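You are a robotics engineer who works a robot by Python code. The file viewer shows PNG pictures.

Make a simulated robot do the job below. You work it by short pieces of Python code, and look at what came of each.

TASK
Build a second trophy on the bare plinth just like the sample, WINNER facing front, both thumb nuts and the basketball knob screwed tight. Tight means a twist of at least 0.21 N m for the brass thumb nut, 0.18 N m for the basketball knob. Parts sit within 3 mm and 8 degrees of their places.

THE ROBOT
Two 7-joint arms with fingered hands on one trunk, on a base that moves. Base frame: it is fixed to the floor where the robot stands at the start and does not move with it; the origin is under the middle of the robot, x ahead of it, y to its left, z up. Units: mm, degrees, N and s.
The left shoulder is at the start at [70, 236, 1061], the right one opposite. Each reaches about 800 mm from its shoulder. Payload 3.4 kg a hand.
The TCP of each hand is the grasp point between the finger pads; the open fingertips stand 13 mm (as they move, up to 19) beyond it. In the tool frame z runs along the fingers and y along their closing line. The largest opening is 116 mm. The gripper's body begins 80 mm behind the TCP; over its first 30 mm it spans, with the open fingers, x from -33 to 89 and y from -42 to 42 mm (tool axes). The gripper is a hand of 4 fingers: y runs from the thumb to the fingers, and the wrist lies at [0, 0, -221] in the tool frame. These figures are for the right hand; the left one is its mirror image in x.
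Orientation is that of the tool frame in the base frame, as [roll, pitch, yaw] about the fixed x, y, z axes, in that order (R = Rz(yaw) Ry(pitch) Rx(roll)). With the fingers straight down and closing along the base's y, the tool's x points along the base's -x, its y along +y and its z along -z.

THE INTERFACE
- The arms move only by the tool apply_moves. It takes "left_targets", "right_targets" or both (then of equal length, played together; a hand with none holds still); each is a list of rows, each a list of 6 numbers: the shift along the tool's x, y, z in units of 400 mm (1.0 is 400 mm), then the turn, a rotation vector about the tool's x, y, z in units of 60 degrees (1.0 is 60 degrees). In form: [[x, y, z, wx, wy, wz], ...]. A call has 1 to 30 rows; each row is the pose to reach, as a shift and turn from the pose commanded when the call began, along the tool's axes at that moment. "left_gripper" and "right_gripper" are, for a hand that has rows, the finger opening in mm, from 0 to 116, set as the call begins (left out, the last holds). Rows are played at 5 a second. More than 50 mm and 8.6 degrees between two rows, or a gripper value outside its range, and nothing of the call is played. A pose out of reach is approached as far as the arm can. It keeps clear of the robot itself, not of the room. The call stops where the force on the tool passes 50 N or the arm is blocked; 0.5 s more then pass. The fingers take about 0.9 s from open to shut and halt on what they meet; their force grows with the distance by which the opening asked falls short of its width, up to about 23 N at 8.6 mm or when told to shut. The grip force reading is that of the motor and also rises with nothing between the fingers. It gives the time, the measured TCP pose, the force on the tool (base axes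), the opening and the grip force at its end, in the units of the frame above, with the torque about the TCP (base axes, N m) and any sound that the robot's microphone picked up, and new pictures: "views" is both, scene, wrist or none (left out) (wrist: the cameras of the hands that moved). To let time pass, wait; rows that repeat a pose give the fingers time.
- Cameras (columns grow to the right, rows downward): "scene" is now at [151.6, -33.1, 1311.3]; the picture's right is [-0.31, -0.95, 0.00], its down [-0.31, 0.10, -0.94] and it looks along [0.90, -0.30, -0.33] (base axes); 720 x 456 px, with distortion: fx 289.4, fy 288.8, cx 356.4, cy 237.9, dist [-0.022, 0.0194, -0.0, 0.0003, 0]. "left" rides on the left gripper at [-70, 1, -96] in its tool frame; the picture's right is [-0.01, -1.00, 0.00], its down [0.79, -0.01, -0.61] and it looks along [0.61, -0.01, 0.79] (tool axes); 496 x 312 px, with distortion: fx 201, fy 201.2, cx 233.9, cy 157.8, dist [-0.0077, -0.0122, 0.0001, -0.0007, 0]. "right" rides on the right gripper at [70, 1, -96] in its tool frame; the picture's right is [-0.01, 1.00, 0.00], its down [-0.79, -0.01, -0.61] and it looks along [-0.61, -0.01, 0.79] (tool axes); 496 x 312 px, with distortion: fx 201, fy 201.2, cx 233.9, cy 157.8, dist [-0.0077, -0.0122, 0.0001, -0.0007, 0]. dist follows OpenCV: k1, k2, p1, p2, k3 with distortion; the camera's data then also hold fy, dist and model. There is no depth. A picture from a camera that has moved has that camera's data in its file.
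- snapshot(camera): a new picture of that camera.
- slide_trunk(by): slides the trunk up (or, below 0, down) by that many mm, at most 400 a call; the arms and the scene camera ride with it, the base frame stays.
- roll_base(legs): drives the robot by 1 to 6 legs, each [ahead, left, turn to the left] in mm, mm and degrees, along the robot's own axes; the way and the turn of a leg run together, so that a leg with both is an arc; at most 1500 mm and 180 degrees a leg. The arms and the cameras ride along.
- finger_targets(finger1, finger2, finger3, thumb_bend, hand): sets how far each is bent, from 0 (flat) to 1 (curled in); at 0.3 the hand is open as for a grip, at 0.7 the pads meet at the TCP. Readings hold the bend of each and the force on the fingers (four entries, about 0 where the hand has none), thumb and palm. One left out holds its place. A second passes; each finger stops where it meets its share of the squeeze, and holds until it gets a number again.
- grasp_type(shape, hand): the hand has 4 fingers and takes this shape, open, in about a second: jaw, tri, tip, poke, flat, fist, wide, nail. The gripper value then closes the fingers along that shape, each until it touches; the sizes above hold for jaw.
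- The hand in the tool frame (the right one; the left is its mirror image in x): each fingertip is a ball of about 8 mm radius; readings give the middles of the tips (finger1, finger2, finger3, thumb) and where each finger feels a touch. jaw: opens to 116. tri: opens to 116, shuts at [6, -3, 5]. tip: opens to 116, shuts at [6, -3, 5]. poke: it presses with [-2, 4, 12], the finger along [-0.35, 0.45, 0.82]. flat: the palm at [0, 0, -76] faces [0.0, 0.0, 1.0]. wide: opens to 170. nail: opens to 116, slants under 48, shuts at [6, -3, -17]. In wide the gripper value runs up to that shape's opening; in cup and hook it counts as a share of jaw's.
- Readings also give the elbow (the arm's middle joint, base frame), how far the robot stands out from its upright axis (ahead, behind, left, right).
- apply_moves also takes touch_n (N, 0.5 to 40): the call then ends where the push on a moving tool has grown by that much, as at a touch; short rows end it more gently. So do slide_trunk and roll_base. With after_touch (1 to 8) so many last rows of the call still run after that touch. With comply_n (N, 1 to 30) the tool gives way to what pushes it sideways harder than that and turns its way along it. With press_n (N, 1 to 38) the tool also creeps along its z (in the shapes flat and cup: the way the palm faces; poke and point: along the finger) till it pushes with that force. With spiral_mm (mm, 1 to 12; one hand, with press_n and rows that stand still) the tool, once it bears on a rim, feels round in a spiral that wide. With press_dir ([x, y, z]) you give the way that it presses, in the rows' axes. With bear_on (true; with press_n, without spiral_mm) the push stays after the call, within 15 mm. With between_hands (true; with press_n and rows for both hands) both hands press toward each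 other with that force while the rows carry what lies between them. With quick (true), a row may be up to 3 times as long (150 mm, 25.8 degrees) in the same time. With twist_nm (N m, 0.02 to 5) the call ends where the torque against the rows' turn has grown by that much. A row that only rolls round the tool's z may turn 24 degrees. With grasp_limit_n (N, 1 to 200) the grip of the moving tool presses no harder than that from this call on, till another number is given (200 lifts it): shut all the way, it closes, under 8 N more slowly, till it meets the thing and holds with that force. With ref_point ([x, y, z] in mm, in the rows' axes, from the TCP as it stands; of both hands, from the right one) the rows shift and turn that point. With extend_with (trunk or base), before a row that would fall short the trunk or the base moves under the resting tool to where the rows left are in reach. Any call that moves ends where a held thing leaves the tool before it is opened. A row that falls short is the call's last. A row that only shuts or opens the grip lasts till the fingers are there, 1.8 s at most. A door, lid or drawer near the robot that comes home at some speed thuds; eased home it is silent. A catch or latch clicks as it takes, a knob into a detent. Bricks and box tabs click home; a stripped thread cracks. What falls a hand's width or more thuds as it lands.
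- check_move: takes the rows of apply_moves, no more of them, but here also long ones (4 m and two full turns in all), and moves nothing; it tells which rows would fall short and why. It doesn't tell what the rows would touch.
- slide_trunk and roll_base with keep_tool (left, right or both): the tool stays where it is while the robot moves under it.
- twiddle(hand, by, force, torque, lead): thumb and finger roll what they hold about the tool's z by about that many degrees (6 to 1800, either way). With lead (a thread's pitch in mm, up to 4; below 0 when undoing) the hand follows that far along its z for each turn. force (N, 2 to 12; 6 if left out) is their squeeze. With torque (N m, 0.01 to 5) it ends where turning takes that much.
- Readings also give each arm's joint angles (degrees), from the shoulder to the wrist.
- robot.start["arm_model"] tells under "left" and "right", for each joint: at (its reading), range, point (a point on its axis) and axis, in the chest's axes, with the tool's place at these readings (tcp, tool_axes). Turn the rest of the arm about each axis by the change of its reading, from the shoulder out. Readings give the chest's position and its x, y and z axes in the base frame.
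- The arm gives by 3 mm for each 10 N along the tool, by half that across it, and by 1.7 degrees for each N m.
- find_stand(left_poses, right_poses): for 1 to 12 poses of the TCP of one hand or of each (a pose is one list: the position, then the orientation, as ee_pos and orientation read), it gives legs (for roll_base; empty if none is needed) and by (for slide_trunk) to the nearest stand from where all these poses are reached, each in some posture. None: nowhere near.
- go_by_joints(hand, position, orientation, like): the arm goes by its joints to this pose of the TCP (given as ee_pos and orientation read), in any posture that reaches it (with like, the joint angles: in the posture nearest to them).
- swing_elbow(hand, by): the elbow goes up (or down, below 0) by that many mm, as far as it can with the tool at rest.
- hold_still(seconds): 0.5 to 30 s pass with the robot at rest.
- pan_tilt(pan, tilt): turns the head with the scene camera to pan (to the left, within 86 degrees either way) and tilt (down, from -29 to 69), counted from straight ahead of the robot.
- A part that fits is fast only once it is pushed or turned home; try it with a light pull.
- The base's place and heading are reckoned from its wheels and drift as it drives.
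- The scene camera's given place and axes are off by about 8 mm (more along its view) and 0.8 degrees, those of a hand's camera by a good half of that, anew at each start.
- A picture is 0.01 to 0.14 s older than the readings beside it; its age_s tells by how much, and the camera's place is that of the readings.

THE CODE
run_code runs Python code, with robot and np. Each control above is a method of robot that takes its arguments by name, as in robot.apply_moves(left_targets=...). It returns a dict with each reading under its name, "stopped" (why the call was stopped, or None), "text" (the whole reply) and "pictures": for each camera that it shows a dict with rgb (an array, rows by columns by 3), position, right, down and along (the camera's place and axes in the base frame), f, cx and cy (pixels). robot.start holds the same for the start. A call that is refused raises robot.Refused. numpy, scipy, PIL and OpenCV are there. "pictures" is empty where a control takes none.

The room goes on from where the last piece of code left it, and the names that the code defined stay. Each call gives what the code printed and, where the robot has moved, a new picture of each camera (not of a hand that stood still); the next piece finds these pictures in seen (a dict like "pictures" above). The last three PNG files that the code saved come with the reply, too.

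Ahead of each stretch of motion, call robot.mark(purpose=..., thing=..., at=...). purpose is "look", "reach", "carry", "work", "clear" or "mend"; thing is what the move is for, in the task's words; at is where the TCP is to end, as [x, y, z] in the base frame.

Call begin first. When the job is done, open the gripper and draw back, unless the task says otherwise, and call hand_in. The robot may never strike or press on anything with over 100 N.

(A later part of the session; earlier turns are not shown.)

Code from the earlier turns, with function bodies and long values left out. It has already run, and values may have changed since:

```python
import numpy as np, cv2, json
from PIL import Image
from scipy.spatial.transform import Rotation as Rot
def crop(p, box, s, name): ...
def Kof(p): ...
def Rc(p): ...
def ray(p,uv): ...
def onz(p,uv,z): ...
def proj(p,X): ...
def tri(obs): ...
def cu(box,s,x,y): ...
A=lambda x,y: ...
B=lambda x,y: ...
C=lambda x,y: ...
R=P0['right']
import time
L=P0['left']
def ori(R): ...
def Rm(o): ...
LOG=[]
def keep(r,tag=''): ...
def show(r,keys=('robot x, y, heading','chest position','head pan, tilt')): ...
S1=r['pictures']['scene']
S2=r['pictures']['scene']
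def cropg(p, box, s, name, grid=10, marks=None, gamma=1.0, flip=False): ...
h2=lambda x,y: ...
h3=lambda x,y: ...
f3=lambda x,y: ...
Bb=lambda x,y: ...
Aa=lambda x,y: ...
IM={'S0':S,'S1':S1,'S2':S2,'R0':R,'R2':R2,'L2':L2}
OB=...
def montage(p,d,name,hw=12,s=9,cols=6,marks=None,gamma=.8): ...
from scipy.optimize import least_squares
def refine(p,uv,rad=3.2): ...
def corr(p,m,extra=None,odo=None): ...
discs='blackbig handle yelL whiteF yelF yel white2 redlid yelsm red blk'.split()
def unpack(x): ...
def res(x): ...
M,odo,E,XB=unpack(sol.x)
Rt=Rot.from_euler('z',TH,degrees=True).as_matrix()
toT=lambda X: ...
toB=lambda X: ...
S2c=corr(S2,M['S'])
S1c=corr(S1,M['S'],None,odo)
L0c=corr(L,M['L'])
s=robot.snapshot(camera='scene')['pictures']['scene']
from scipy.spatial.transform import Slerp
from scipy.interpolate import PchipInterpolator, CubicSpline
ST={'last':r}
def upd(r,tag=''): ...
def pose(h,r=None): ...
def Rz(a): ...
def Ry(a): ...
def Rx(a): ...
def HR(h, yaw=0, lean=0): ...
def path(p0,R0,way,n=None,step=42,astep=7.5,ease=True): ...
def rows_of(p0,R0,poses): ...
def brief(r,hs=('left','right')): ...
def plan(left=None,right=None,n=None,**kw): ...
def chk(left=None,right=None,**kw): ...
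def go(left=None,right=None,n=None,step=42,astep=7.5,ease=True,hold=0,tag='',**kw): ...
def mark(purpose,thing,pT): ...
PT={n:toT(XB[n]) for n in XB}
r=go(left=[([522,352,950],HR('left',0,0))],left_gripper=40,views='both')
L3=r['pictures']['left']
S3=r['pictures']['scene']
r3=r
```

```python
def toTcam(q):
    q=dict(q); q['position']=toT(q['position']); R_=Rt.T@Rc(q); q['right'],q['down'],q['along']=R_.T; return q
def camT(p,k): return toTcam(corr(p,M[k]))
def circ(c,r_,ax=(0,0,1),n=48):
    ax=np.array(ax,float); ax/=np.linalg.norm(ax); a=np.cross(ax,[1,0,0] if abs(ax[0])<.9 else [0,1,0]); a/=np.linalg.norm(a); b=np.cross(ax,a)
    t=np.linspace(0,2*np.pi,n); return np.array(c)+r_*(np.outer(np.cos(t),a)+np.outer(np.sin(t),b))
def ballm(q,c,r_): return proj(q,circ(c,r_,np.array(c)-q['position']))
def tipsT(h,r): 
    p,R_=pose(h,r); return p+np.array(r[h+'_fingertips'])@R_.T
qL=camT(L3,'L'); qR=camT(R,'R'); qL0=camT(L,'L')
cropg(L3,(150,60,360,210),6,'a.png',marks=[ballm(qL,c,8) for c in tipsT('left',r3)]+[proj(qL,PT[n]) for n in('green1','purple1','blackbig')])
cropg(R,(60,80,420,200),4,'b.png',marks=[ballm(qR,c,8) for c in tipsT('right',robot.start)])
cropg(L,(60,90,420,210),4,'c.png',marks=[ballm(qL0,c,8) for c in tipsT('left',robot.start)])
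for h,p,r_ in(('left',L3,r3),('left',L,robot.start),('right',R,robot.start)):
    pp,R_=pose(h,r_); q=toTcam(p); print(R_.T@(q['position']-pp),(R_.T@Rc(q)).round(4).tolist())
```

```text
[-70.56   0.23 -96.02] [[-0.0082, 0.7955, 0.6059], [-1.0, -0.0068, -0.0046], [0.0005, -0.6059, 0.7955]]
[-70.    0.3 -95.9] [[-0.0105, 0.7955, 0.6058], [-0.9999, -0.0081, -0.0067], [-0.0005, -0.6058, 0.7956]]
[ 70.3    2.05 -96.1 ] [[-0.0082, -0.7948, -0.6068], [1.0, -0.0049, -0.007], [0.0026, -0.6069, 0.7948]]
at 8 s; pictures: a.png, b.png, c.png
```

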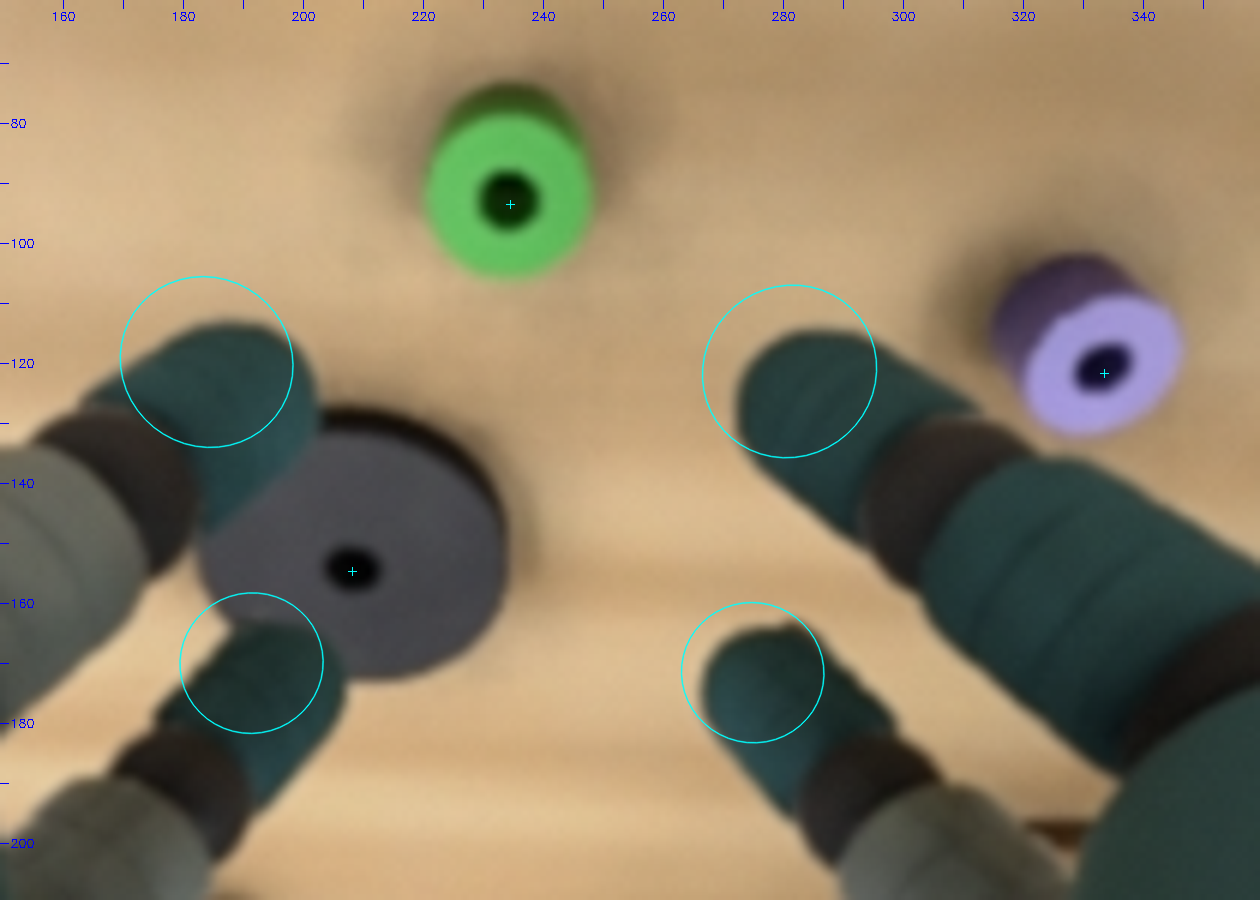

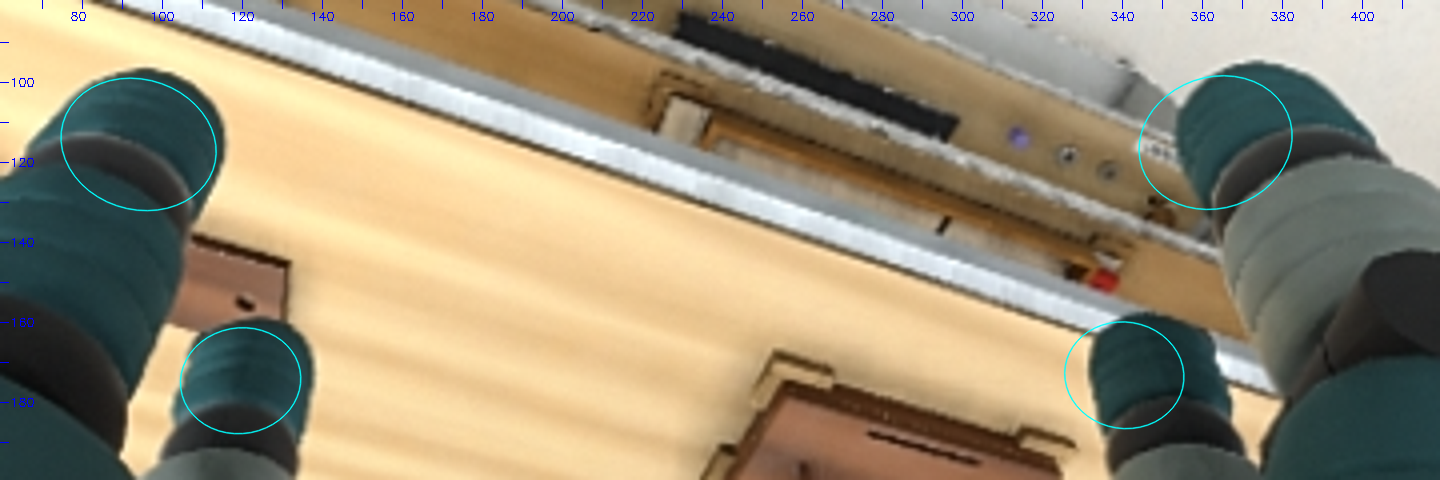

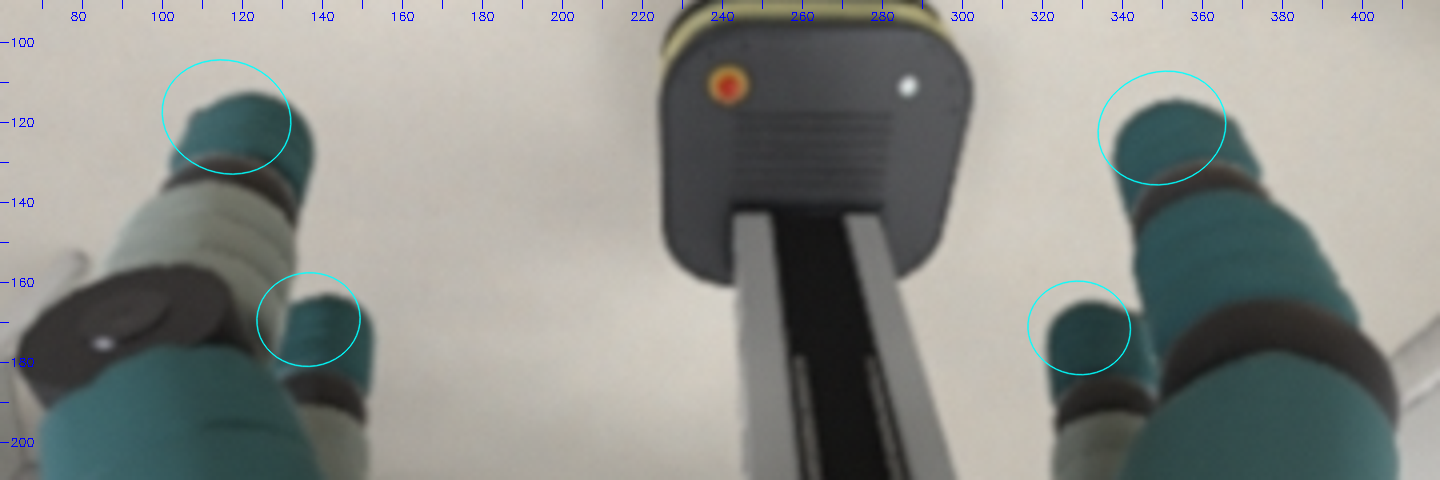

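```python
from scipy.sparse import lil_matrix
IMS={}   # key -> dict(p=T-frame picture (nominal), cam, ep, obs{name:uv}, sig)
def addim(key,p,cam,ep,obs,sig=.35):
    IMS[key]=dict(p=toTcam(p),cam=cam,ep=ep,obs=dict(obs),sig=sig)
for k in OB: addim(k,IM[k],k[0],0 if k[1] in '01' else 1,OB[k])
L3c=lambda x,y:cu((150,60),6,x,y)
addim('L3',L3,'L',1,dict(green1=refine(L3,L3c(509,200),6.5),purple1=refine(L3,L3c(1103,368),6.5),blackbig=refine(L3,L3c(353,569),6),nutL=refine(L3,h3(542,663),3.2),plFL=h3(1313,618),plBL=h3(1452,452)),.3)
MOUNT={'L':(np.array([-70.2,.6,-96.]),None),'R':(np.array([70.2,1.4,-96.]),None)}
def nomcam(h,p,r_):
    pp,R_=pose(h,r_); q=toTcam(p); return R_.T@(q['position']-pp),R_.T@Rc(q)
TIPOBS=[]
def addtips(h,p,r_,uvs):
    for t,uv in zip(r_[h+'_fingertips'],uvs):
        if uv is not None: TIPOBS.append((h,np.array(t),np.array(uv)))
c4=lambda x,y:cu((60,80),4,x,y); c5=lambda x,y:cu((60,90),4,x,y)
addtips('left',L3,r3,[L3c(236,405),L3c(277,690),L3c(772,697),L3c(822,415)])
addtips('left',L,robot.start,[c5(249,149),c5(322,341),c5(1099,348),c5(1178,156)])
addtips('right',R,robot.start,[c4(1254,128),c4(1149,365),c4(254,370),c4(146,135)])
NOM={'left':[nomcam('left',L3,r3),nomcam('left',L,robot.start)],'right':[nomcam('right',R,robot.start)]}
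def toolcam(h,m=None):
    pos=np.mean([a for a,b in NOM[h]],0); R_=Rot.from_matrix([b for a,b in NOM[h]]).mean().as_matrix()
    q=dict(L if h=='left' else R); q['position']=pos; q['right'],q['down'],q['along']=R_.T
    return corr(q,M[h[0].upper()] if m is None else m)
EPO={1:np.zeros(3),0:np.zeros(3)}; EPREF=1
PRI=[]  # extra priors: functions of X
def pri0(X):
    out=[]
    z=np.array([X[n][2] for n in discs if n in X]); out.append((z-z.mean())/1.2)
    z=np.array([X[n][2] for n in('plFL','plFR','plBL','plBR')]); out.append((z-z.mean())/.2)
    for a,b in(('studL','studR'),('deckHL','deckHR'),('green1','green2'),('purple1','purple2'),('nutL','nutR'),('green1','purple1')): out.append([(X[a][2]-X[b][2])/.2])
    return np.concatenate(out)
PRI.append(pri0)
def projf(pos,R_,p,X):
    c=(X-pos)@R_; x=c[:,0]/c[:,2]; y=c[:,1]/c[:,2]; k1,k2,p1,p2,k3=p['dist']; r2=x*x+y*y; f=1+k1*r2+k2*r2*r2+k3*r2**3
    return np.c_[p['f']*(x*f+2*p1*x*y+p2*(r2+2*x*x))+p['cx'],p['fy']*(y*f+p1*(r2+2*y*y)+2*p2*x*y)+p['cy']]
EX={}
def BA(verbose=True):
    global M,PT
    ks=list(IMS); ns=sorted({n for k in ks for n in IMS[k]['obs'] if sum(n in IMS[j]['obs'] for j in ks)>=2})
    eps=[e for e in EPO if e!=EPREF]
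    for n in ns:
        if n not in PT: PT[n]=tri([(corr(IMS[k]['p'],M[IMS[k]['cam']],None,EPO[IMS[k]['ep']]),IMS[k]['obs'][n]) for k in ks if n in IMS[k]['obs']])[0]
    pre={k:(np.array(IMS[k]['p']['position']),Rc(IMS[k]['p']),[n for n in IMS[k]['obs'] if n in ns]) for k in ks}
    uvs={k:np.array([IMS[k]['obs'][n] for n in pre[k][2]]) for k in ks}
    nomT={h:toolcam(h,np.zeros(6)) for h in NOM}; nomR={h:Rc(nomT[h]) for h in NOM}
    tp={h:(np.array([t for a,t,u in TIPOBS if a==h]),np.array([u for a,t,u in TIPOBS if a==h])) for h in NOM}
    rv=lambda v:cv2.Rodrigues(np.radians(v))[0]
    def un(x):
        m=dict(zip('SRL',x[:18].reshape(3,6))); i=18+3*len(eps); ep=dict(zip(eps,x[18:i].reshape(-1,3))); ep[EPREF]=np.zeros(3)
        j=i+6*len(ks); return m,ep,dict(zip(ks,x[i:j].reshape(-1,6))),dict(zip(ns,x[j:].reshape(-1,3)))
    def rs(x,det=False):
        m,ep,E,X=un(x); out=[]; mr={c:rv(m[c][3:]) for c in m}; D={}
        for k in ks:
            I=IMS[k]; pos,R_,nn=pre[k]; c=I['cam']; o=ep[I['ep']]; Z=rv(np.array([0,0,o[2]]))
            p2=Z@(pos+R_@m[c][:3]+E[k][:3])+[o[0],o[1],0]; R2_=Z@rv(E[k][3:])@R_@mr[c]
            e=projf(p2,R2_,I['p'],np.array([X[n] for n in nn]))-uvs[k]; D[k]=dict(zip(nn,e)); out.append(e.ravel()/I['sig']); out.append(E[k]/[.5,.5,.5,.1,.1,.1])
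        for h in NOM:
            c=h[0].upper(); e=projf(nomT[h]['position']+nomR[h]@m[c][:3],nomR[h]@mr[c],nomT[h],tp[h][0])-tp[h][1]; D[h]=e; out.append(e.ravel()/1.5)
        out+=[m['S']/[4,4,8,.5,.5,.5],m['R']/[3,3,7,.35,.35,.35],m['L']/[3,3,7,.35,.35,.35]]+[ep[e]/[6,6,.6] for e in eps]+[f(X) for f in PRI]
        return D if det else np.concatenate(out)
    x0=np.concatenate([M['S'],M['R'],M['L']]+[EPO[e] for e in eps]+[EX.get(k,np.zeros(6)) for k in ks]+[PT[n] for n in ns])
    s=least_squares(rs,x0,loss='soft_l1',f_scale=1.5,max_nfev=30)
    m,ep,E,X=un(s.x); M=m; EPO.update(ep); EX.update(E); PT.update(X)
    sd=np.sqrt(np.diag(np.linalg.inv(s.jac.T@s.jac))); SD=un(sd)
    if verbose:
        print('rms',np.sqrt(np.mean(s.fun**2)),'M',M,'sd',SD[0],'ep',EPO)
        D=rs(s.x,True)
        print('big',[(k,n,e.round(1).tolist()) for k in ks for n,e in D[k].items() if np.abs(e).max()>1.0])
        print('tips',{h:D[h].round(1).tolist() for h in NOM})
        if verbose>1:
            for n in ns: print(n,X[n],SD[3][n])
    return SD
t=time.time(); SD=BA(2); print(time.time()-t)
```

```text
rms 0.8575568340406596 M {'S': array([ 0.81,  0.41, -0.65,  0.17, -0.61, -0.11]), 'R': array([-1.61,  1.32, 16.22, -0.06,  0.09, -0.14]), 'L': array([-1.45, -2.72, -3.45,  0.06, -0.54, -0.04])} sd {'S': array([1.18, 1.19, 0.92, 0.12, 0.13, 0.1 ]), 'R': array([0.54, 0.51, 0.6 , 0.14, 0.13, 0.12]), 'L': array([0.5 , 0.52, 0.72, 0.17, 0.14, 0.13])} ep {1: array([0., 0., 0.]), 0: array([0.56, 1.96, 0.4 ])}
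big [('S1', 'purple2', [-0.8, -3.4]), ('S0', 'plFL', [-0.0, -1.4]), ('R0', 'plFR', [0.4, 1.0])]
tips {'left': [[-0.2, -0.8], [-0.5, 0.7], [0.3, 1.1], [-1.2, -0.9], [0.1, -0.8], [1.2, 0.4], [-1.6, 0.4], [-0.4, -0.2]], 'right': [[-1.1, 0.2], [0.4, 0.9], [-1.5, 1.0], [-0.0, -1.3]]}
blackbig [464.52 383.74 868.27] [0.89 0.78 1.02]
blk [ 827.26 -420.68  868.82] [3.53 1.87 1.61]
deckHL [ 443.1  -346.28  866.65] [1.13 1.11 1.15]
deckHR [ 443.   -456.54  866.66] [1.28 1.45 1.15]
green1 [535.85 355.21 875.39] [0.78 0.71 0.95]
green2 [ 548.03 -442.33  875.4 ] [1.48 1.45 0.97]
handle [748.   422.84 869.04] [2.13 2.05 1.55]
nutL [345.44 433.53 870.58] [1.03 0.94 1.06]
nutR [ 754.68 -165.65  870.58] [2.2  1.   1.07]
plBL [482.16  93.04 880.59] [0.79 0.71 0.9 ]
plBR [482.56 -76.92 880.55] [0.86 0.75 0.91]
plFL [393.04  92.02 880.57] [0.77 0.68 0.91]
plFR [392.1  -77.96 880.51] [0.8  0.7  0.92]
purple1 [510.12 262.02 875.4 ] [0.75 0.64 0.94]
purple2 [770.25 303.75 875.4 ] [2.16 1.56 0.96]
red [527.06 -70.93 868.61] [0.9  0.68 1.04]
redlid [ 697.74 -402.5   868.72] [2.32 1.61 1.5 ]
rodtop [ 447.11 -409.    991.86] [1.54 2.44 2.1 ]
studL [436.6   62.1  940.14] [0.77 0.69 0.92]
studR [436.98 -47.9  940.15] [0.78 0.68 0.92]
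white2 [ 695.58 -286.58  868.67] [2.12 1.18 1.48]
whiteF [822.58 -67.3  868.37] [2.51 1.02 1.47]
yel [647.28 -63.24 868.65] [1.57 0.79 1.32]
yelF [ 812.04 -128.98  868.72] [2.55 1.01 1.46]
yelL [685.44 299.29 868.71] [2.28 1.52 1.53]
yelsm [ 590.05 -209.04  868.66] [1.12 0.87 1.13]
4.5886054039001465
at 8 s; pictures: none, as the robot has not moved
```

```python
from scipy.ndimage import gaussian_filter, binary_dilation
def cam(key):
    I=IMS[key]; return corr(I['p'],M[I['cam']],EX.get(key),EPO[I['ep']])
def fingermask(rgb):
    a=rgb.astype(float); r_,g,b=a[...,0],a[...,1],a[...,2]
    teal=(g>r_*1.18)&(b>r_*1.18)&(np.abs(g-b)<.22*np.maximum(g,b))&(g>18)
    return teal
def fitcyl(q,c,Rr,H,rh,free=('x','y','R','H','rh'),tilt=(0,0),mask=None,blur=.9,name=None,margin=4,fm=True,through=True,ss=3,hide=None):
    # c: centre of the top face; axis tilted by (tx,ty) degrees
    par=dict(x=c[0],y=c[1],z=c[2],R=Rr,H=H,rh=rh,tx=tilt[0],ty=tilt[1],b=blur); free=list(free)+['b']
    uv=proj(q,np.r_[circ(c,Rr),circ(np.array(c)-[0,0,H],Rr)]); Hh,Ww=q['rgb'].shape[:2]
    x0,y0=np.maximum(np.floor(uv.min(0)).astype(int)-margin-2,0); x1,y1=np.minimum(np.ceil(uv.max(0)).astype(int)+margin+3,[Ww,Hh])
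    img=q['rgb'][y0:y1,x0:x1].astype(float)
    gy,gx=np.mgrid[0:(y1-y0)*ss,0:(x1-x0)*ss]; px=np.stack([(gx+.5)/ss-.5+x0,(gy+.5)/ss-.5+y0],-1)
    n=cv2.undistortPoints(px.reshape(-1,1,2),Kof(q),np.array(q['dist'],float))[:,0]; D=(np.c_[n,np.ones(len(n))]@Rc(q).T).reshape(px.shape[:2]+(3,))
    o=np.array(q['position']); w=np.linalg.norm(o-np.array(c))/q['f']/ss
    sm=lambda d:np.clip(d/w+.5,0,1)
    def masks(P):
        Rl=Rot.from_rotvec(np.radians([P['tx'],P['ty'],0])).as_matrix(); ol=(o-[P['x'],P['y'],P['z']])@Rl; d=D@Rl
        s=d[...,:2]/d[...,2:]; a=ol[:2]-s*ol[2]; b=a-s*P['H']
        ra=np.linalg.norm(a,axis=-1); rb=np.linalg.norm(b,axis=-1); ab=b-a
        t=np.clip(-(a*ab).sum(-1)/((ab*ab).sum(-1)+1e-9),0,1); cp=a+t[...,None]*ab; rm=np.linalg.norm(cp,axis=-1)
        top=sm(P['R']-ra); hole=sm(P['rh']-ra); sil=sm(P['R']-rm); thr=np.minimum(hole,sm(P['rh']-rb)) if through else hole*0
        side=np.clip(sil-top,0,1); bg=1-sil; ux=cp[...,0]/(rm+1e-6); uy=cp[...,1]/(rm+1e-6); sh=bg*np.exp(-np.clip(rb-P['R'],0,None)/4)
        ax=a[...,0]/Rr; ay=a[...,1]/Rr; tf=top-hole
        Ms=np.stack([tf,tf*ax,tf*ay,hole-thr,thr,side,side*ux,side*uy,bg,bg*ax,bg*ay,sh,sh*ax,sh*ay],-1)
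        Ms=gaussian_filter(Ms,(abs(P['b'])*ss,abs(P['b'])*ss,0),mode='nearest')
        return Ms.reshape(y1-y0,ss,x1-x0,ss,-1).mean((1,3))
    m0=masks(par); W=binary_dilation(m0[...,8]<.5,iterations=margin)
    if fm: W&=~binary_dilation(fingermask(img),iterations=3)
    if mask is not None: W&=~mask[y0:y1,x0:x1]
    if hide is not None: W&=~binary_dilation(m0[...,3]+m0[...,4]>.3,iterations=2)
    Y=img[W]; wt=np.ones(len(Y))
    def rs(v):
        P=dict(par); P.update(zip(free,v)); A_=masks(P)[W]; Aw=A_*wt[:,None]
        co=np.linalg.solve(Aw.T@Aw+1e-3*np.eye(A_.shape[1]),Aw.T@(Y*wt[:,None])); return ((A_@co-Y)*wt[:,None]).ravel()
    v=np.array([par[k] for k in free],float); st=np.array([.05 if k not in('tx','ty') else .2 for k in free])
    for it in range(14):
        e=rs(v); J=np.stack([(rs(v+st*np.eye(len(v))[i])-e)/st[i] for i in range(len(v))],1)
        dv=-np.linalg.solve(J.T@J+1e-2*np.eye(len(v)),J.T@e); dv/=max(1,np.abs(dv/st).max()/25); v=v+dv
        en=np.linalg.norm(rs(v).reshape(-1,3),axis=1)/wt
        if it>=3: wt=1/np.sqrt(1+(en/max(10,2.5*np.median(en)))**2)
        if it>5 and np.abs(dv).max()<.01: break
    par.update(zip(free,v)); par['rms']=float(np.median(en)); par['c']=np.array([par['x'],par['y'],par['z']])
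    par['ax']=Rot.from_rotvec(np.radians([par['tx'],par['ty'],0])).as_matrix()[:,2]; par['uv']=proj(q,par['c'])[0]
    par['marks']=[proj(q,circ(par['c'],par['R'],par['ax'])),proj(q,circ(par['c']-par['H']*par['ax'],par['R'],par['ax'])),proj(q,circ(par['c'],par['rh'],par['ax']))]
    par['box']=(x0,y0,x1,y1)
    if name: cropg(q,par['box'],max(2,700//(x1-x0)),name,marks=par['marks'])
    return par
def pf(n,f): print(n,'c',f['c'],*['%s %.2f'%(k,f[k]) for k in('R','H','rh','tx','ty','b','rms')])
G=dict(green1=(12.5,17),green2=(12.5,17),purple1=(12,17),purple2=(12,17),blackbig=(30,10),blk=(22,10),red=(18,10),whiteF=(12,10),white2=(12,10),yelsm=(16,10),yelF=(20,10),yel=(23,10),yelL=(26,10),handle=(28,10),redlid=(30,10),nutL=(15,12),nutR=(14,12))
FIT={}
for k in('L3','S2','R2','L2'):
    for n in IMS[k]['obs']:
        if n in G and not(k=='L3' and n=='nutL') and not(k=='R2' and n=='handle'):
            f=fitcyl(cam(k),PT[n],*G[n],4.6,through=False); FIT[k,n]=f; pf(k+' '+n,f)
```

```text
L3 green1 c [535.76 355.27 875.39] R 11.83 H 17.08 rh 4.31 tx 0.00 ty 0.00 b 0.98 rms 4.45
L3 purple1 c [509.99 262.04 875.4 ] R 11.93 H 18.03 rh 4.24 tx 0.00 ty 0.00 b 1.06 rms 5.39
L3 blackbig c [464.79 383.93 868.27] R 28.57 H 9.07 rh 5.08 tx 0.00 ty 0.00 b 0.79 rms 3.54
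S2 nutL c [345.12 433.34 870.58] R 13.85 H 9.43 rh 3.91 tx 0.00 ty 0.00 b 0.73 rms 9.31
S2 blackbig c [464.21 383.55 868.27] R 28.74 H 9.81 rh 5.08 tx 0.00 ty 0.00 b 0.40 rms 4.93
S2 green1 c [536.18 355.4  875.39] R 11.76 H 17.58 rh 4.40 tx 0.00 ty 0.00 b 0.58 rms 7.51
S2 purple1 c [510.26 262.02 875.4 ] R 11.93 H 17.16 rh 4.20 tx 0.00 ty 0.00 b 0.64 rms 7.83
S2 handle c [747.97 423.28 869.04] R 28.46 H 8.32 rh 2.95 tx 0.00 ty 0.00 b 0.75 rms 7.77
S2 yelL c [684.98 299.13 868.71] R 27.01 H 7.21 rh 4.60 tx 0.00 ty 0.00 b 0.51 rms 6.30
S2 purple2 c [770.22 304.64 875.4 ] R 11.91 H 15.15 rh 4.31 tx 0.00 ty 0.00 b 0.57 rms 6.50
S2 whiteF c [822.56 -67.16 868.37] R 13.15 H 10.16 rh 5.29 tx 0.00 ty 0.00 b 0.51 rms 7.72
S2 yelF c [ 811.65 -128.64  868.72] R 20.04 H 10.03 rh 5.21 tx 0.00 ty 0.00 b 0.59 rms 8.07
S2 nutR c [ 754.1  -166.06  870.58] R 13.50 H 9.35 rh 4.52 tx 0.00 ty 0.00 b 0.40 rms 5.94
S2 yel c [647.08 -63.35 868.65] R 23.81 H 9.46 rh 4.87 tx 0.00 ty 0.00 b 0.55 rms 6.69
S2 white2 c [ 695.78 -286.31  868.67] R 13.11 H 10.75 rh 5.24 tx 0.00 ty 0.00 b 0.41 rms 6.36
S2 redlid c [ 696.75 -401.54  868.72] R 30.25 H 12.08 rh 1.85 tx 0.00 ty 0.00 b 1.26 rms 10.92
S2 yelsm c [ 589.89 -208.65  868.66] R 16.26 H 9.32 rh 5.13 tx 0.00 ty 0.00 b 0.57 rms 6.48
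S2 red c [526.5  -70.94 868.61] R 18.73 H 10.23 rh 5.15 tx 0.00 ty 0.00 b 0.49 rms 7.19
S2 green2 c [ 547.88 -442.34  875.4 ] R 11.72 H 17.27 rh 3.94 tx 0.00 ty 0.00 b 0.59 rms 6.72
R2 whiteF c [822.54 -67.5  868.37] R 13.45 H 10.35 rh 5.22 tx 0.00 ty 0.00 b 0.47 rms 10.62
R2 yelF c [ 811.56 -129.02  868.72] R 20.34 H 9.33 rh 5.34 tx 0.00 ty 0.00 b 0.63 rms 9.10
R2 nutR c [ 753.57 -165.43  870.58] R 13.67 H 7.64 rh 4.47 tx 0.00 ty 0.00 b 0.43 rms 6.89
R2 blk c [ 826.93 -420.46  868.82] R 21.80 H 9.56 rh 5.14 tx 0.00 ty 0.00 b 0.39 rms 9.78
R2 redlid c [ 697.44 -402.48  868.72] R 29.85 H 9.66 rh 5.26 tx 0.00 ty 0.00 b 0.52 rms 8.58
R2 white2 c [ 695.69 -286.61  868.67] R 13.28 H 9.60 rh 4.62 tx 0.00 ty 0.00 b 0.42 rms 6.98
R2 yel c [646.98 -63.7  868.65] R 23.47 H 9.61 rh 4.92 tx 0.00 ty 0.00 b 0.54 rms 7.80
R2 yelsm c [ 589.86 -209.    868.66] R 16.07 H 9.22 rh 5.12 tx 0.00 ty 0.00 b 0.48 rms 8.29
R2 red c [526.71 -71.16 868.61] R 18.80 H 10.08 rh 5.28 tx 0.00 ty 0.00 b 0.51 rms 7.36
R2 green2 c [ 548.01 -442.18  875.4 ] R 11.84 H 17.59 rh 4.37 tx 0.00 ty 0.00 b 0.55 rms 9.94
L2 green1 c [535.71 355.05 875.39] R 11.85 H 18.64 rh 3.99 tx 0.00 ty 0.00 b 0.99 rms 5.76
L2 purple1 c [510.16 261.76 875.4 ] R 12.09 H 17.51 rh 3.70 tx 0.00 ty 0.00 b 0.99 rms 5.68
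L2 blackbig c [464.71 383.25 868.27] R 28.53 H 8.60 rh 5.40 tx 0.00 ty 0.00 b 0.78 rms 4.06
L2 red c [527.02 -70.78 868.61] R 18.82 H 10.72 rh 4.92 tx 0.00 ty 0.00 b 0.87 rms 4.88
L2 yelsm c [ 590.25 -208.87  868.66] R 16.16 H 10.58 rh 4.92 tx 0.00 ty 0.00 b 0.88 rms 4.87
at 8 s; pictures: none, as the robot has not moved
```

```python
ZT=858.4
q=cam('S2'); q0=cam('S0'); q1=cam('S1')
a=onz(q,Aa(749,755),880.5); b=onz(q,Aa(1288,755),880.5); print('sample front corners',a,b,np.linalg.norm(a-b),onz(q,Aa(1303,597),880.5))
SC=(a+b)/2+[45,0,0]
def zat(q,uv,u): d=ray(q,uv); o=q['position']; return o+d*(u-o[0])/d[0]
for n,uv in dict(nutLtop=Aa(843,523),nutRtop=Aa(1192,523),ballc=Aa(956,135),hl=Aa(815,160),hr=Aa(1105,158),hl0=Aa(850,258),hr0=Aa(1090,257)).items(): print(n,zat(q,uv,SC[0]))
print('ball',tri([(q,Aa(177,755)),(q0,A(560,348)),(q1,h2(607,353))]))
print('plate',tri([(q,h2(363,729)),(q0,A(545,584))]),tri([(q,h2(461,729)),(q0,A(674,589))]))
# overlay of the presumed stack on the sample
stack=[('blackbig',28.6),('blk',21.8),('white',13.2),('red',18.8),('white',13.2),('yelsm',16.2),('yelF',20.2),('yel',23.6),('yelL',26.8),('handle',28.5),('redlid',30)]
z0=880.5+35+8
for qq,box,s,nm in((q,(250,145,345,265),8,'a.png'),(q0,(250,210,325,300),11,'b.png')):
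    mk=[]
    for i,(n,r_) in enumerate(stack):
        c=circ([SC[0],SC[1],z0+10*(i+1)],r_,n=60); c=c[np.argsort(np.arctan2(c[:,1]-SC[1],-(c[:,0]-SC[0])))][14:46]; mk.append(proj(qq,c))
    im1=cropg(qq,box,s,None,0,mk,.75); im2=cropg(qq,box,s,None,0,None,.75); Image.fromarray(np.hstack([im1,im2])).save(nm)
cropg(S2,(170,350,250,390),12,'c.png',gamma=.75)
```

```text
sample front corners [645.   227.14 880.5 ] [645.82  56.71 880.5 ] 170.43605805962034 [733.6   58.01 880.5 ]
nutLtop [690.41 198.18 938.45]
nutRtop [690.41  87.35 938.53]
ballc [ 690.41  143.22 1066.81]
hl [ 690.41  184.2  1059.59]
hr [ 690.41  102.21 1059.92]
hl0 [ 690.41  179.63 1029.58]
hr0 [ 690.41  109.7  1029.73]
ball (array([639.64, 406.7 , 883.85]), [array([-0.1,  0.1]), array([-0. , -0.4]), array([0.1, 0.4])])
plate (array([377.77, 258.63, 887.02]), [array([ 0., -0.]), array([-0., -0.])]) (array([378.41, 186.93, 887.13]), [array([ 0.1, -0. ]), array([-0.,  0.])])
at 8 s; pictures: a.png, b.png, c.png
```

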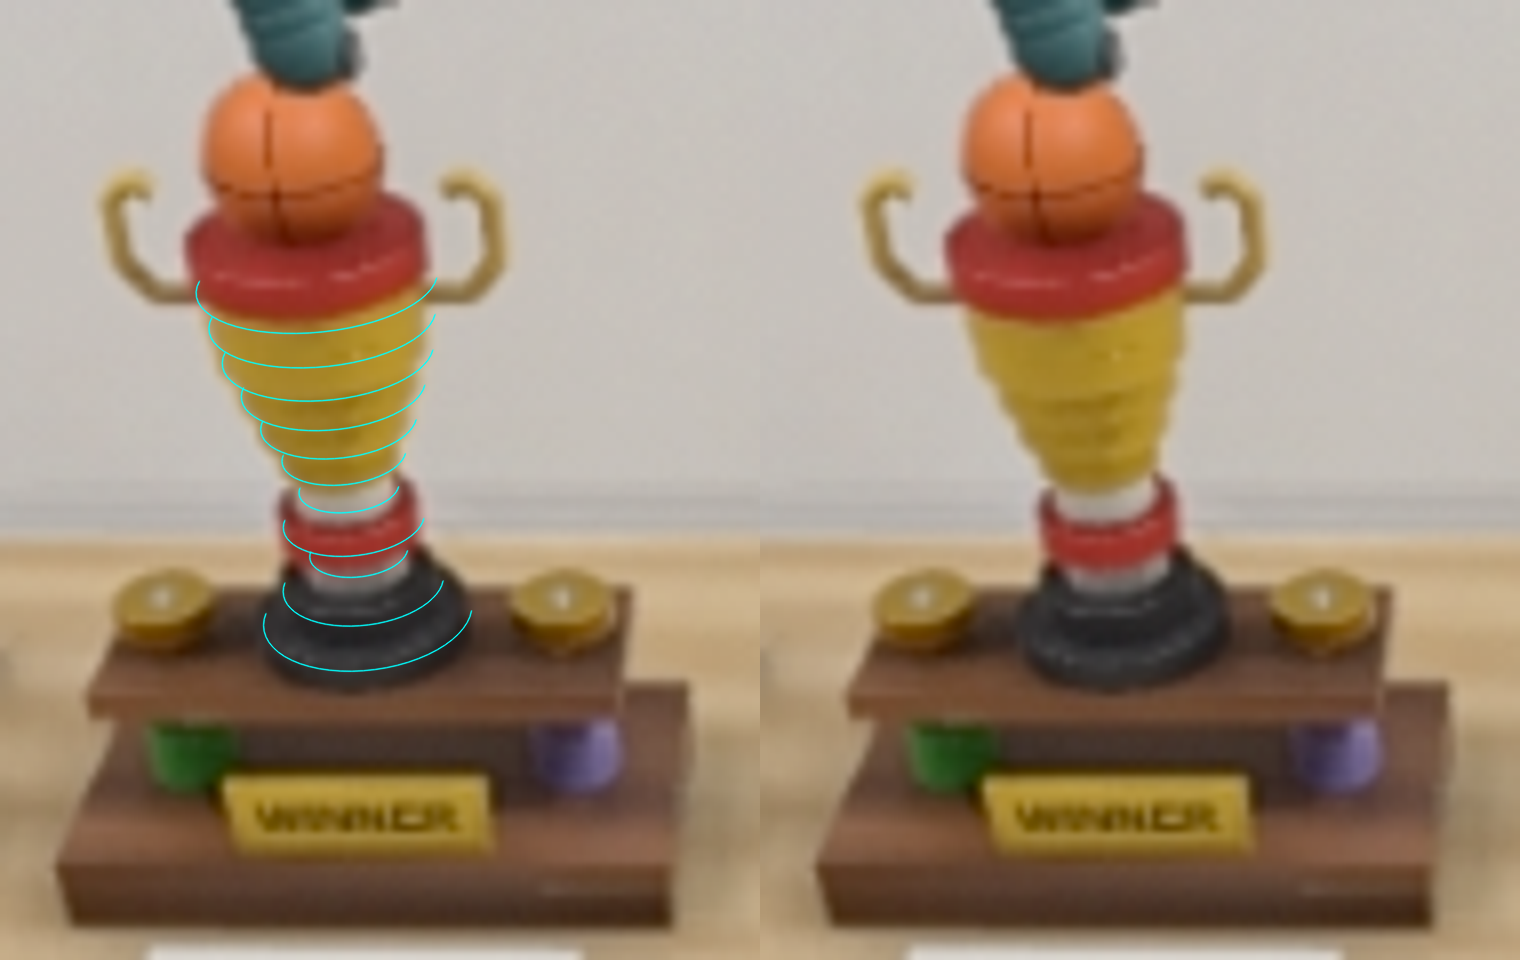

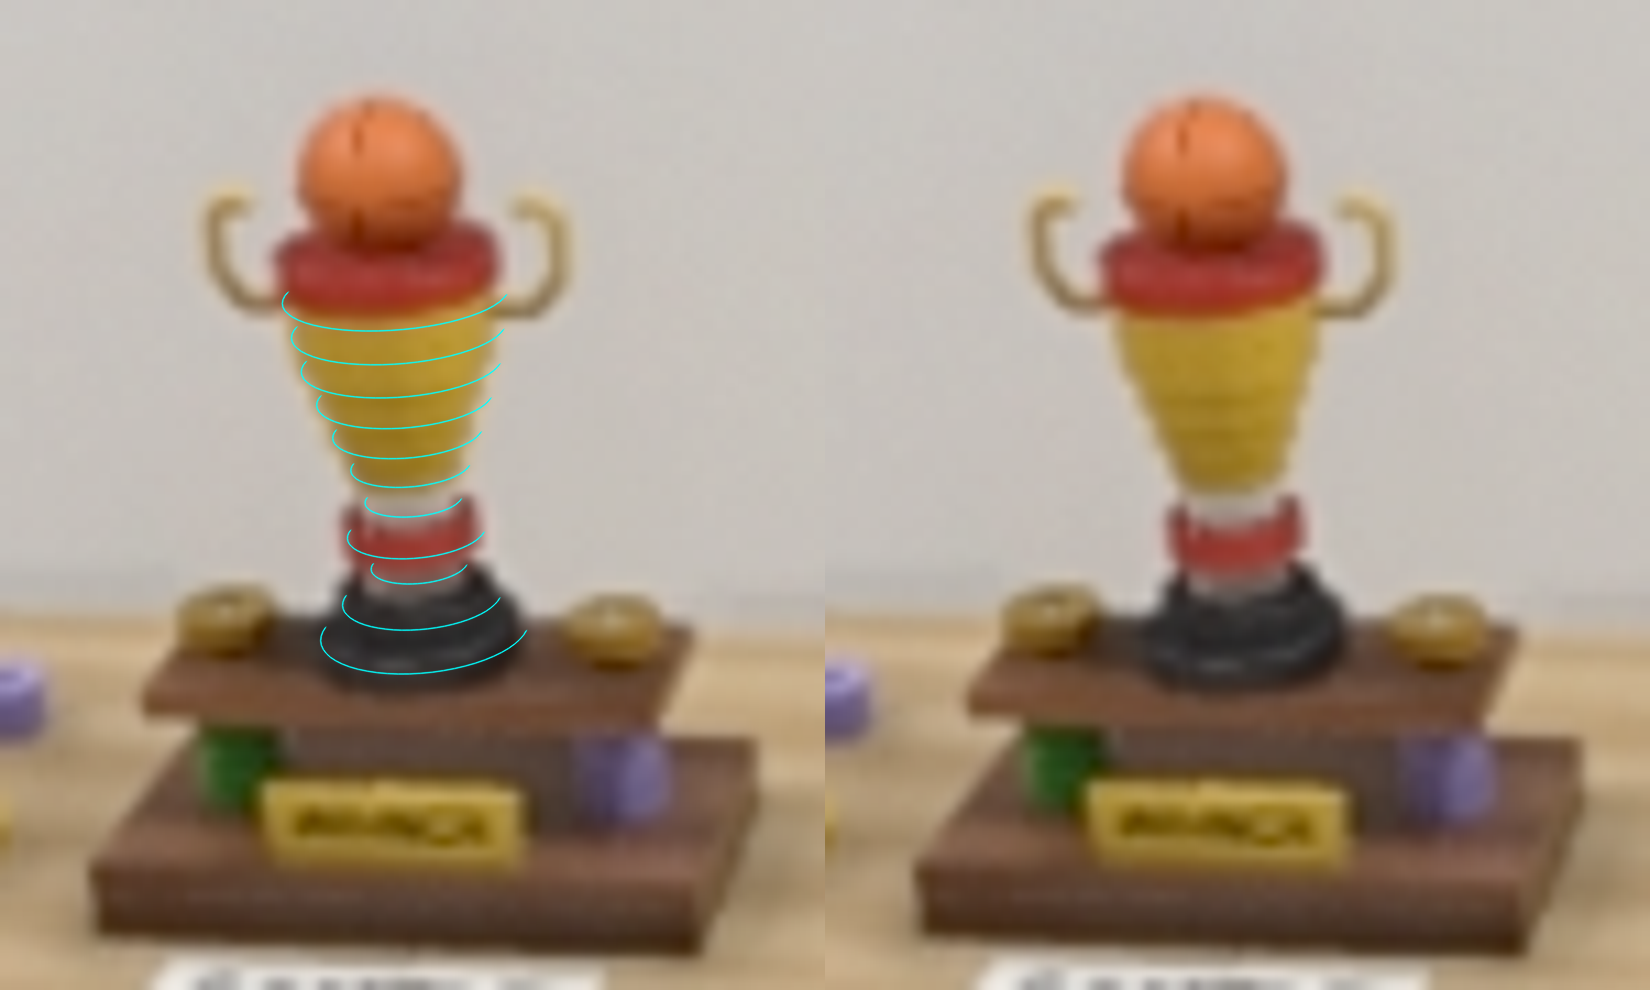

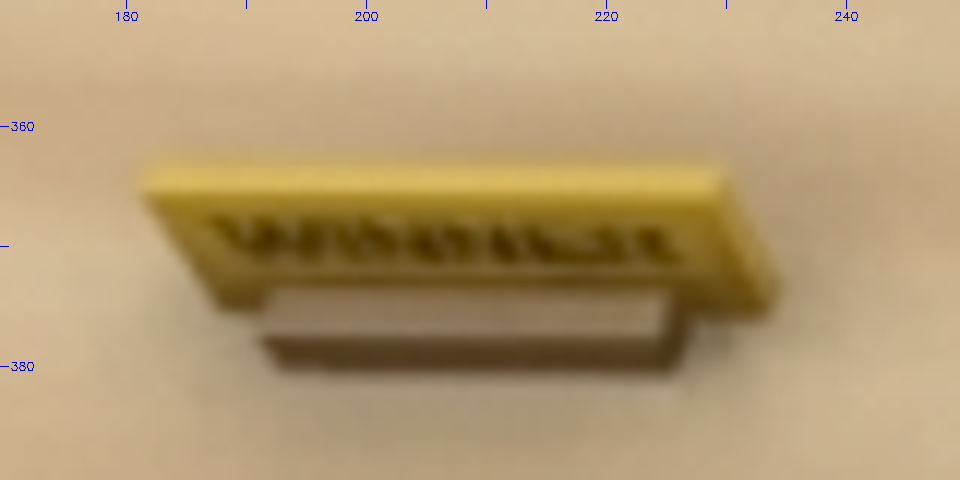

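```python
ZT=858.0
def handpts(h,w,wrist=True):
    P=[]
    for sx in(-19,19):
        for sy in(-1,1):
            a=np.array([sx,sy*(w/2+8),5.]); b=np.array([sx,sy*(46+.16*w),-36-.08*w]); c=np.array([sx,sy*30,-80.])
            for t in np.linspace(0,1,7): P.append(np.r_[a+(b-a)*t,8.3+t*5.5])
            for t in np.linspace(.2,1,5): P.append(np.r_[b+(c-b)*t,14])
    for x in(-21,0,21):
        for y in(-30,0,30):
            for z in(-88,-105,-120): P.append([x,y,z,14])
    P+=[[-38,0,-90,13],[-38,0,-112,13],[50,0,-105,14],[72,0,-100,22]]
    for z in(-140,-165,-190): P.append([0,0,z,44])
    if wrist: P.append([0,0,-221,58])
    P=np.array(P,float)
    if h=='left': P[:,0]*=-1
    return P
OBST={}
def cyl(n,c,r_,top): OBST[n]=('c',c[0],c[1],r_,top)
def box(n,c,hu,hv,top): OBST[n]=('b',c[0],c[1],hu,hv,top)
RAD=dict(green1=12,green2=12,purple1=12,purple2=12,blackbig=28.6,blk=21.8,red=18.8,whiteF=13.2,white2=13.2,yelsm=16.2,yelF=20.2,yel=23.6,yelL=26.8,handle=28.5,redlid=30,nutL=14,nutR=14)
for n in RAD: cyl(n,PT[n],RAD[n],PT[n][2])
box('table',[600,0],305,900,ZT); box('plinth',[437,7],45,85,880.5); cyl('studL',PT['studL'],4,940);cyl('studR',PT['studR'],4,940)
cyl('rod',PT['rodtop'],9,994); box('deck',[443,-401],30,75,867); cyl('ball',[640,407],22,906); box('plate',[377,223],10,36,888)
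box('sample',[690,142],45,85,881);box('sample2',[690,142],30,75,942);cyl('sample3',[690,142],31,1090);box('sample4',[690,142],4,52,1064); box('handles',PT['handle'],52,8,900)
def clear(h,poses,w,skip=(),top=4,p0=None):
    Hp=handpts(h,w); out={}
    ps=[p0 or pose(h)]+list(poses); dense=[]
    for (a,Ra),(b,Rb) in zip(ps[:-1],ps[1:]):
        sl=Slerp([0,1],Rot.from_matrix([Ra,Rb]))
        for t in(.33,.66,1): dense.append((a+(b-a)*t,sl(t).as_matrix()))
    for i,(p,R_) in enumerate(dense):
        X=p+Hp[:,:3]@R_.T
        for n,o in OBST.items():
            if n in skip: continue
            if o[0]=='c': dh=np.hypot(X[:,0]-o[1],X[:,1]-o[2])-o[3]
            else:
                e=np.c_[np.abs(X[:,0]-o[1])-o[3],np.abs(X[:,1]-o[2])-o[4]]; dh=np.linalg.norm(np.maximum(e,0),axis=1)+np.minimum(e.max(1),0)
            dz=X[:,2]-o[-1]; d=np.hypot(np.maximum(dh,0),np.maximum(dz,0))+np.minimum(np.maximum(dh,dz),0)-Hp[:,3]
            j=d.argmin()
            if n not in out or d[j]<out[n][0]: out[n]=(round(float(d[j]),1),i//3,Hp[j,:3].round().tolist())
    return sorted(out.items(),key=lambda kv:kv[1][0])[:top]
PIN={'left':np.array([19.,0,5]),'right':np.array([-19.,0,5])}
def at(h,X,yaw,lean=42,pin=None):
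    R_=HR(h,yaw,lean); return (np.array(X,float)-R_@(PIN[h] if pin is None else pin),R_)
def vet(left=None,right=None,w=40,skip=(),**kw):
    for h,wy in(('left',left),('right',right)):
        if wy is not None: print(h,clear(h,path(*pose(h),wy,**kw),w[h] if isinstance(w,dict) else w,skip))
    a=plan(left,right,**kw); print(len(list(a.values())[0]),'rows',robot.check_move(**a)['text'].split('\n')[:-len(a)])
g1=PT['green1'];g2=PT['green2']
WL=[at('left',[g1[0],g1[1],910],0)]
Rmid=Rz(45)@pose('right')[1]
WR=[(np.array([520,-300,1075.]),HR('right',-130,15)),at('right',[550,-420,985],-90,35),at('right',[g2[0],g2[1],915],-85)]
vet(WL,WR,w={'left':40,'right':60})
print(clear('right',[at('right',[g2[0],g2[1],868],-85)],40,p0=WR[-1]))
print(clear('left',[at('left',[g1[0],g1[1],868],0)],40,p0=WL[-1]))
```

```text
left [('green1', (29.8, 6, [19.0, -28.0, 5.0])), ('table', (43.7, 6, [19.0, -28.0, 5.0])), ('blackbig', (51.3, 6, [19.0, 28.0, 5.0])), ('purple1', (55.1, 6, [19.0, -40.0, -17.0]))]
right [('rod', (20.7, 15, [-19.0, 56.0, -41.0])), ('green2', (39.1, 15, [-19.0, 38.0, 5.0])), ('table', (48.7, 15, [-19.0, -38.0, 5.0])), ('deck', (52.4, 15, [-19.0, 38.0, 5.0]))]
16 rows ['every row is in reach']
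[('table', (1.7, 0, [-19.0, -28.0, 5.0])), ('green2', (7.7, 0, [-19.0, 28.0, 5.0])), ('rod', (24.1, 0, [-19.0, 52.0, -39.0])), ('deck', (24.8, 0, [-19.0, 48.0, -32.0]))]
[('table', (1.7, 0, [19.0, -28.0, 5.0])), ('green1', (7.7, 0, [19.0, -28.0, 5.0])), ('blackbig', (21.4, 0, [19.0, 44.0, -24.0])), ('purple1', (24.8, 0, [19.0, -52.0, -39.0]))]
at 8 s; pictures: scene
```

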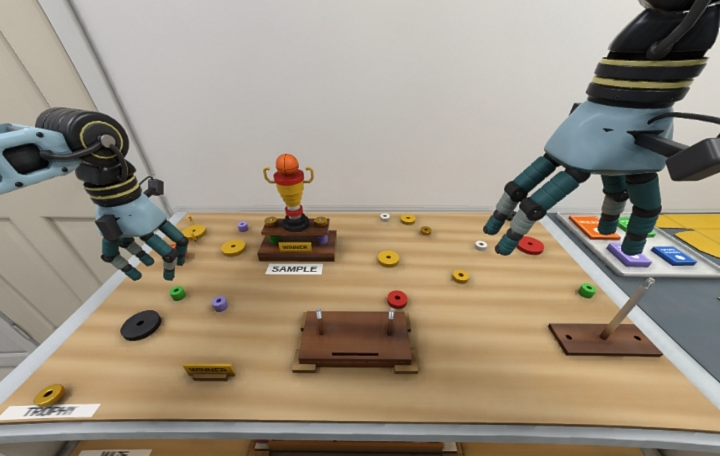

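```python
mark('reach','green spacers',WL[-1][0])
upd(robot.grasp_type(shape='jaw',hand='left'))
WR=[(np.array([520,-300,1075.]),HR('right',-135,15)),at('right',[552,-420,985],-100,35),at('right',[g2[0],g2[1],915],-95)]
vet(WL,WR,w={'left':60,'right':50})
r=go(WL,WR,left_gripper=40,right_gripper=40,views='both')
L4=r['pictures']['left'];R4=r['pictures']['right'];S4=r['pictures']['scene']; r4=r
def big(p,name,k=None,names=None,s=3,extra=[]):
    mk=list(extra)
    if k:
        q=camT(p,k)
        for n in (names or PT):
            if (PT[n]-q['position'])@q['along']>30:
                u=proj(q,PT[n])
                if -5<u[0,0]<730 and -5<u[0,1]<460: mk.append(u)
    cropg(p,(0,0,p['rgb'].shape[1],p['rgb'].shape[0]),s,name,20,mk)
big(L4,'a.png','L');big(R4,'b.png','R')
```

```text
left [('green1', (35.0, 6, [19.0, -38.0, 5.0])), ('table', (43.7, 6, [19.0, -38.0, 5.0])), ('purple1', (50.6, 6, [19.0, -41.0, -3.0])), ('blackbig', (51.7, 5, [19.0, 38.0, 5.0]))]
right [('rod', (27.0, 14, [-19.0, 54.0, -40.0])), ('green2', (36.5, 14, [-19.0, -33.0, 5.0])), ('table', (48.7, 14, [-19.0, -33.0, 5.0])), ('deck', (55.6, 14, [-19.0, 33.0, 5.0]))]
15 rows ['every row is in reach']
t 13.1 stopped: None
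  left T [545.97 355.93 925.9 ] z [0.668, 0.001, -0.744] w 39.3 gf 0.1 F [-0.14  0.37  0.8 ] Tq [ 0.    0.02 -0.02] ff [0.0, 0.0, 0.0, 0.0, 0.1, 0.0]
   tips [[-18.6, 27.8, 4.9], [19.1, 28.6, 5.3], [18.6, -27.9, 5.3], [-18.7, -27.6, 4.9]] q [128.9, 82.0, -125.6, 118.2, -111.2, 56.7, -47.2]
  right T [ 547.11 -450.9   931.4 ] z [-0.056, -0.665, -0.744] w 40.6 gf 0.0 F [-0.57  0.1  -0.3 ] Tq [-0.02 -0.01  0.02] ff [0.1, 0.0, 0.0, 0.1, 0.0, 0.0]
   tips [[18.8, 27.3, 5.7], [-18.8, 27.8, 5.0], [-18.6, -27.9, 4.0], [18.2, -28.9, 4.8]] q [119.7, 41.1, -131.4, 75.8, -99.5, 97.8, 30.0]
   ["left joints allow a turn about the tool's z of: [120.0, -220.0]", "right joints allow a turn about the tool's z of: [140.0, -200.0]"]
at 13 s; pictures: scene, right, left, a.png, b.png
```

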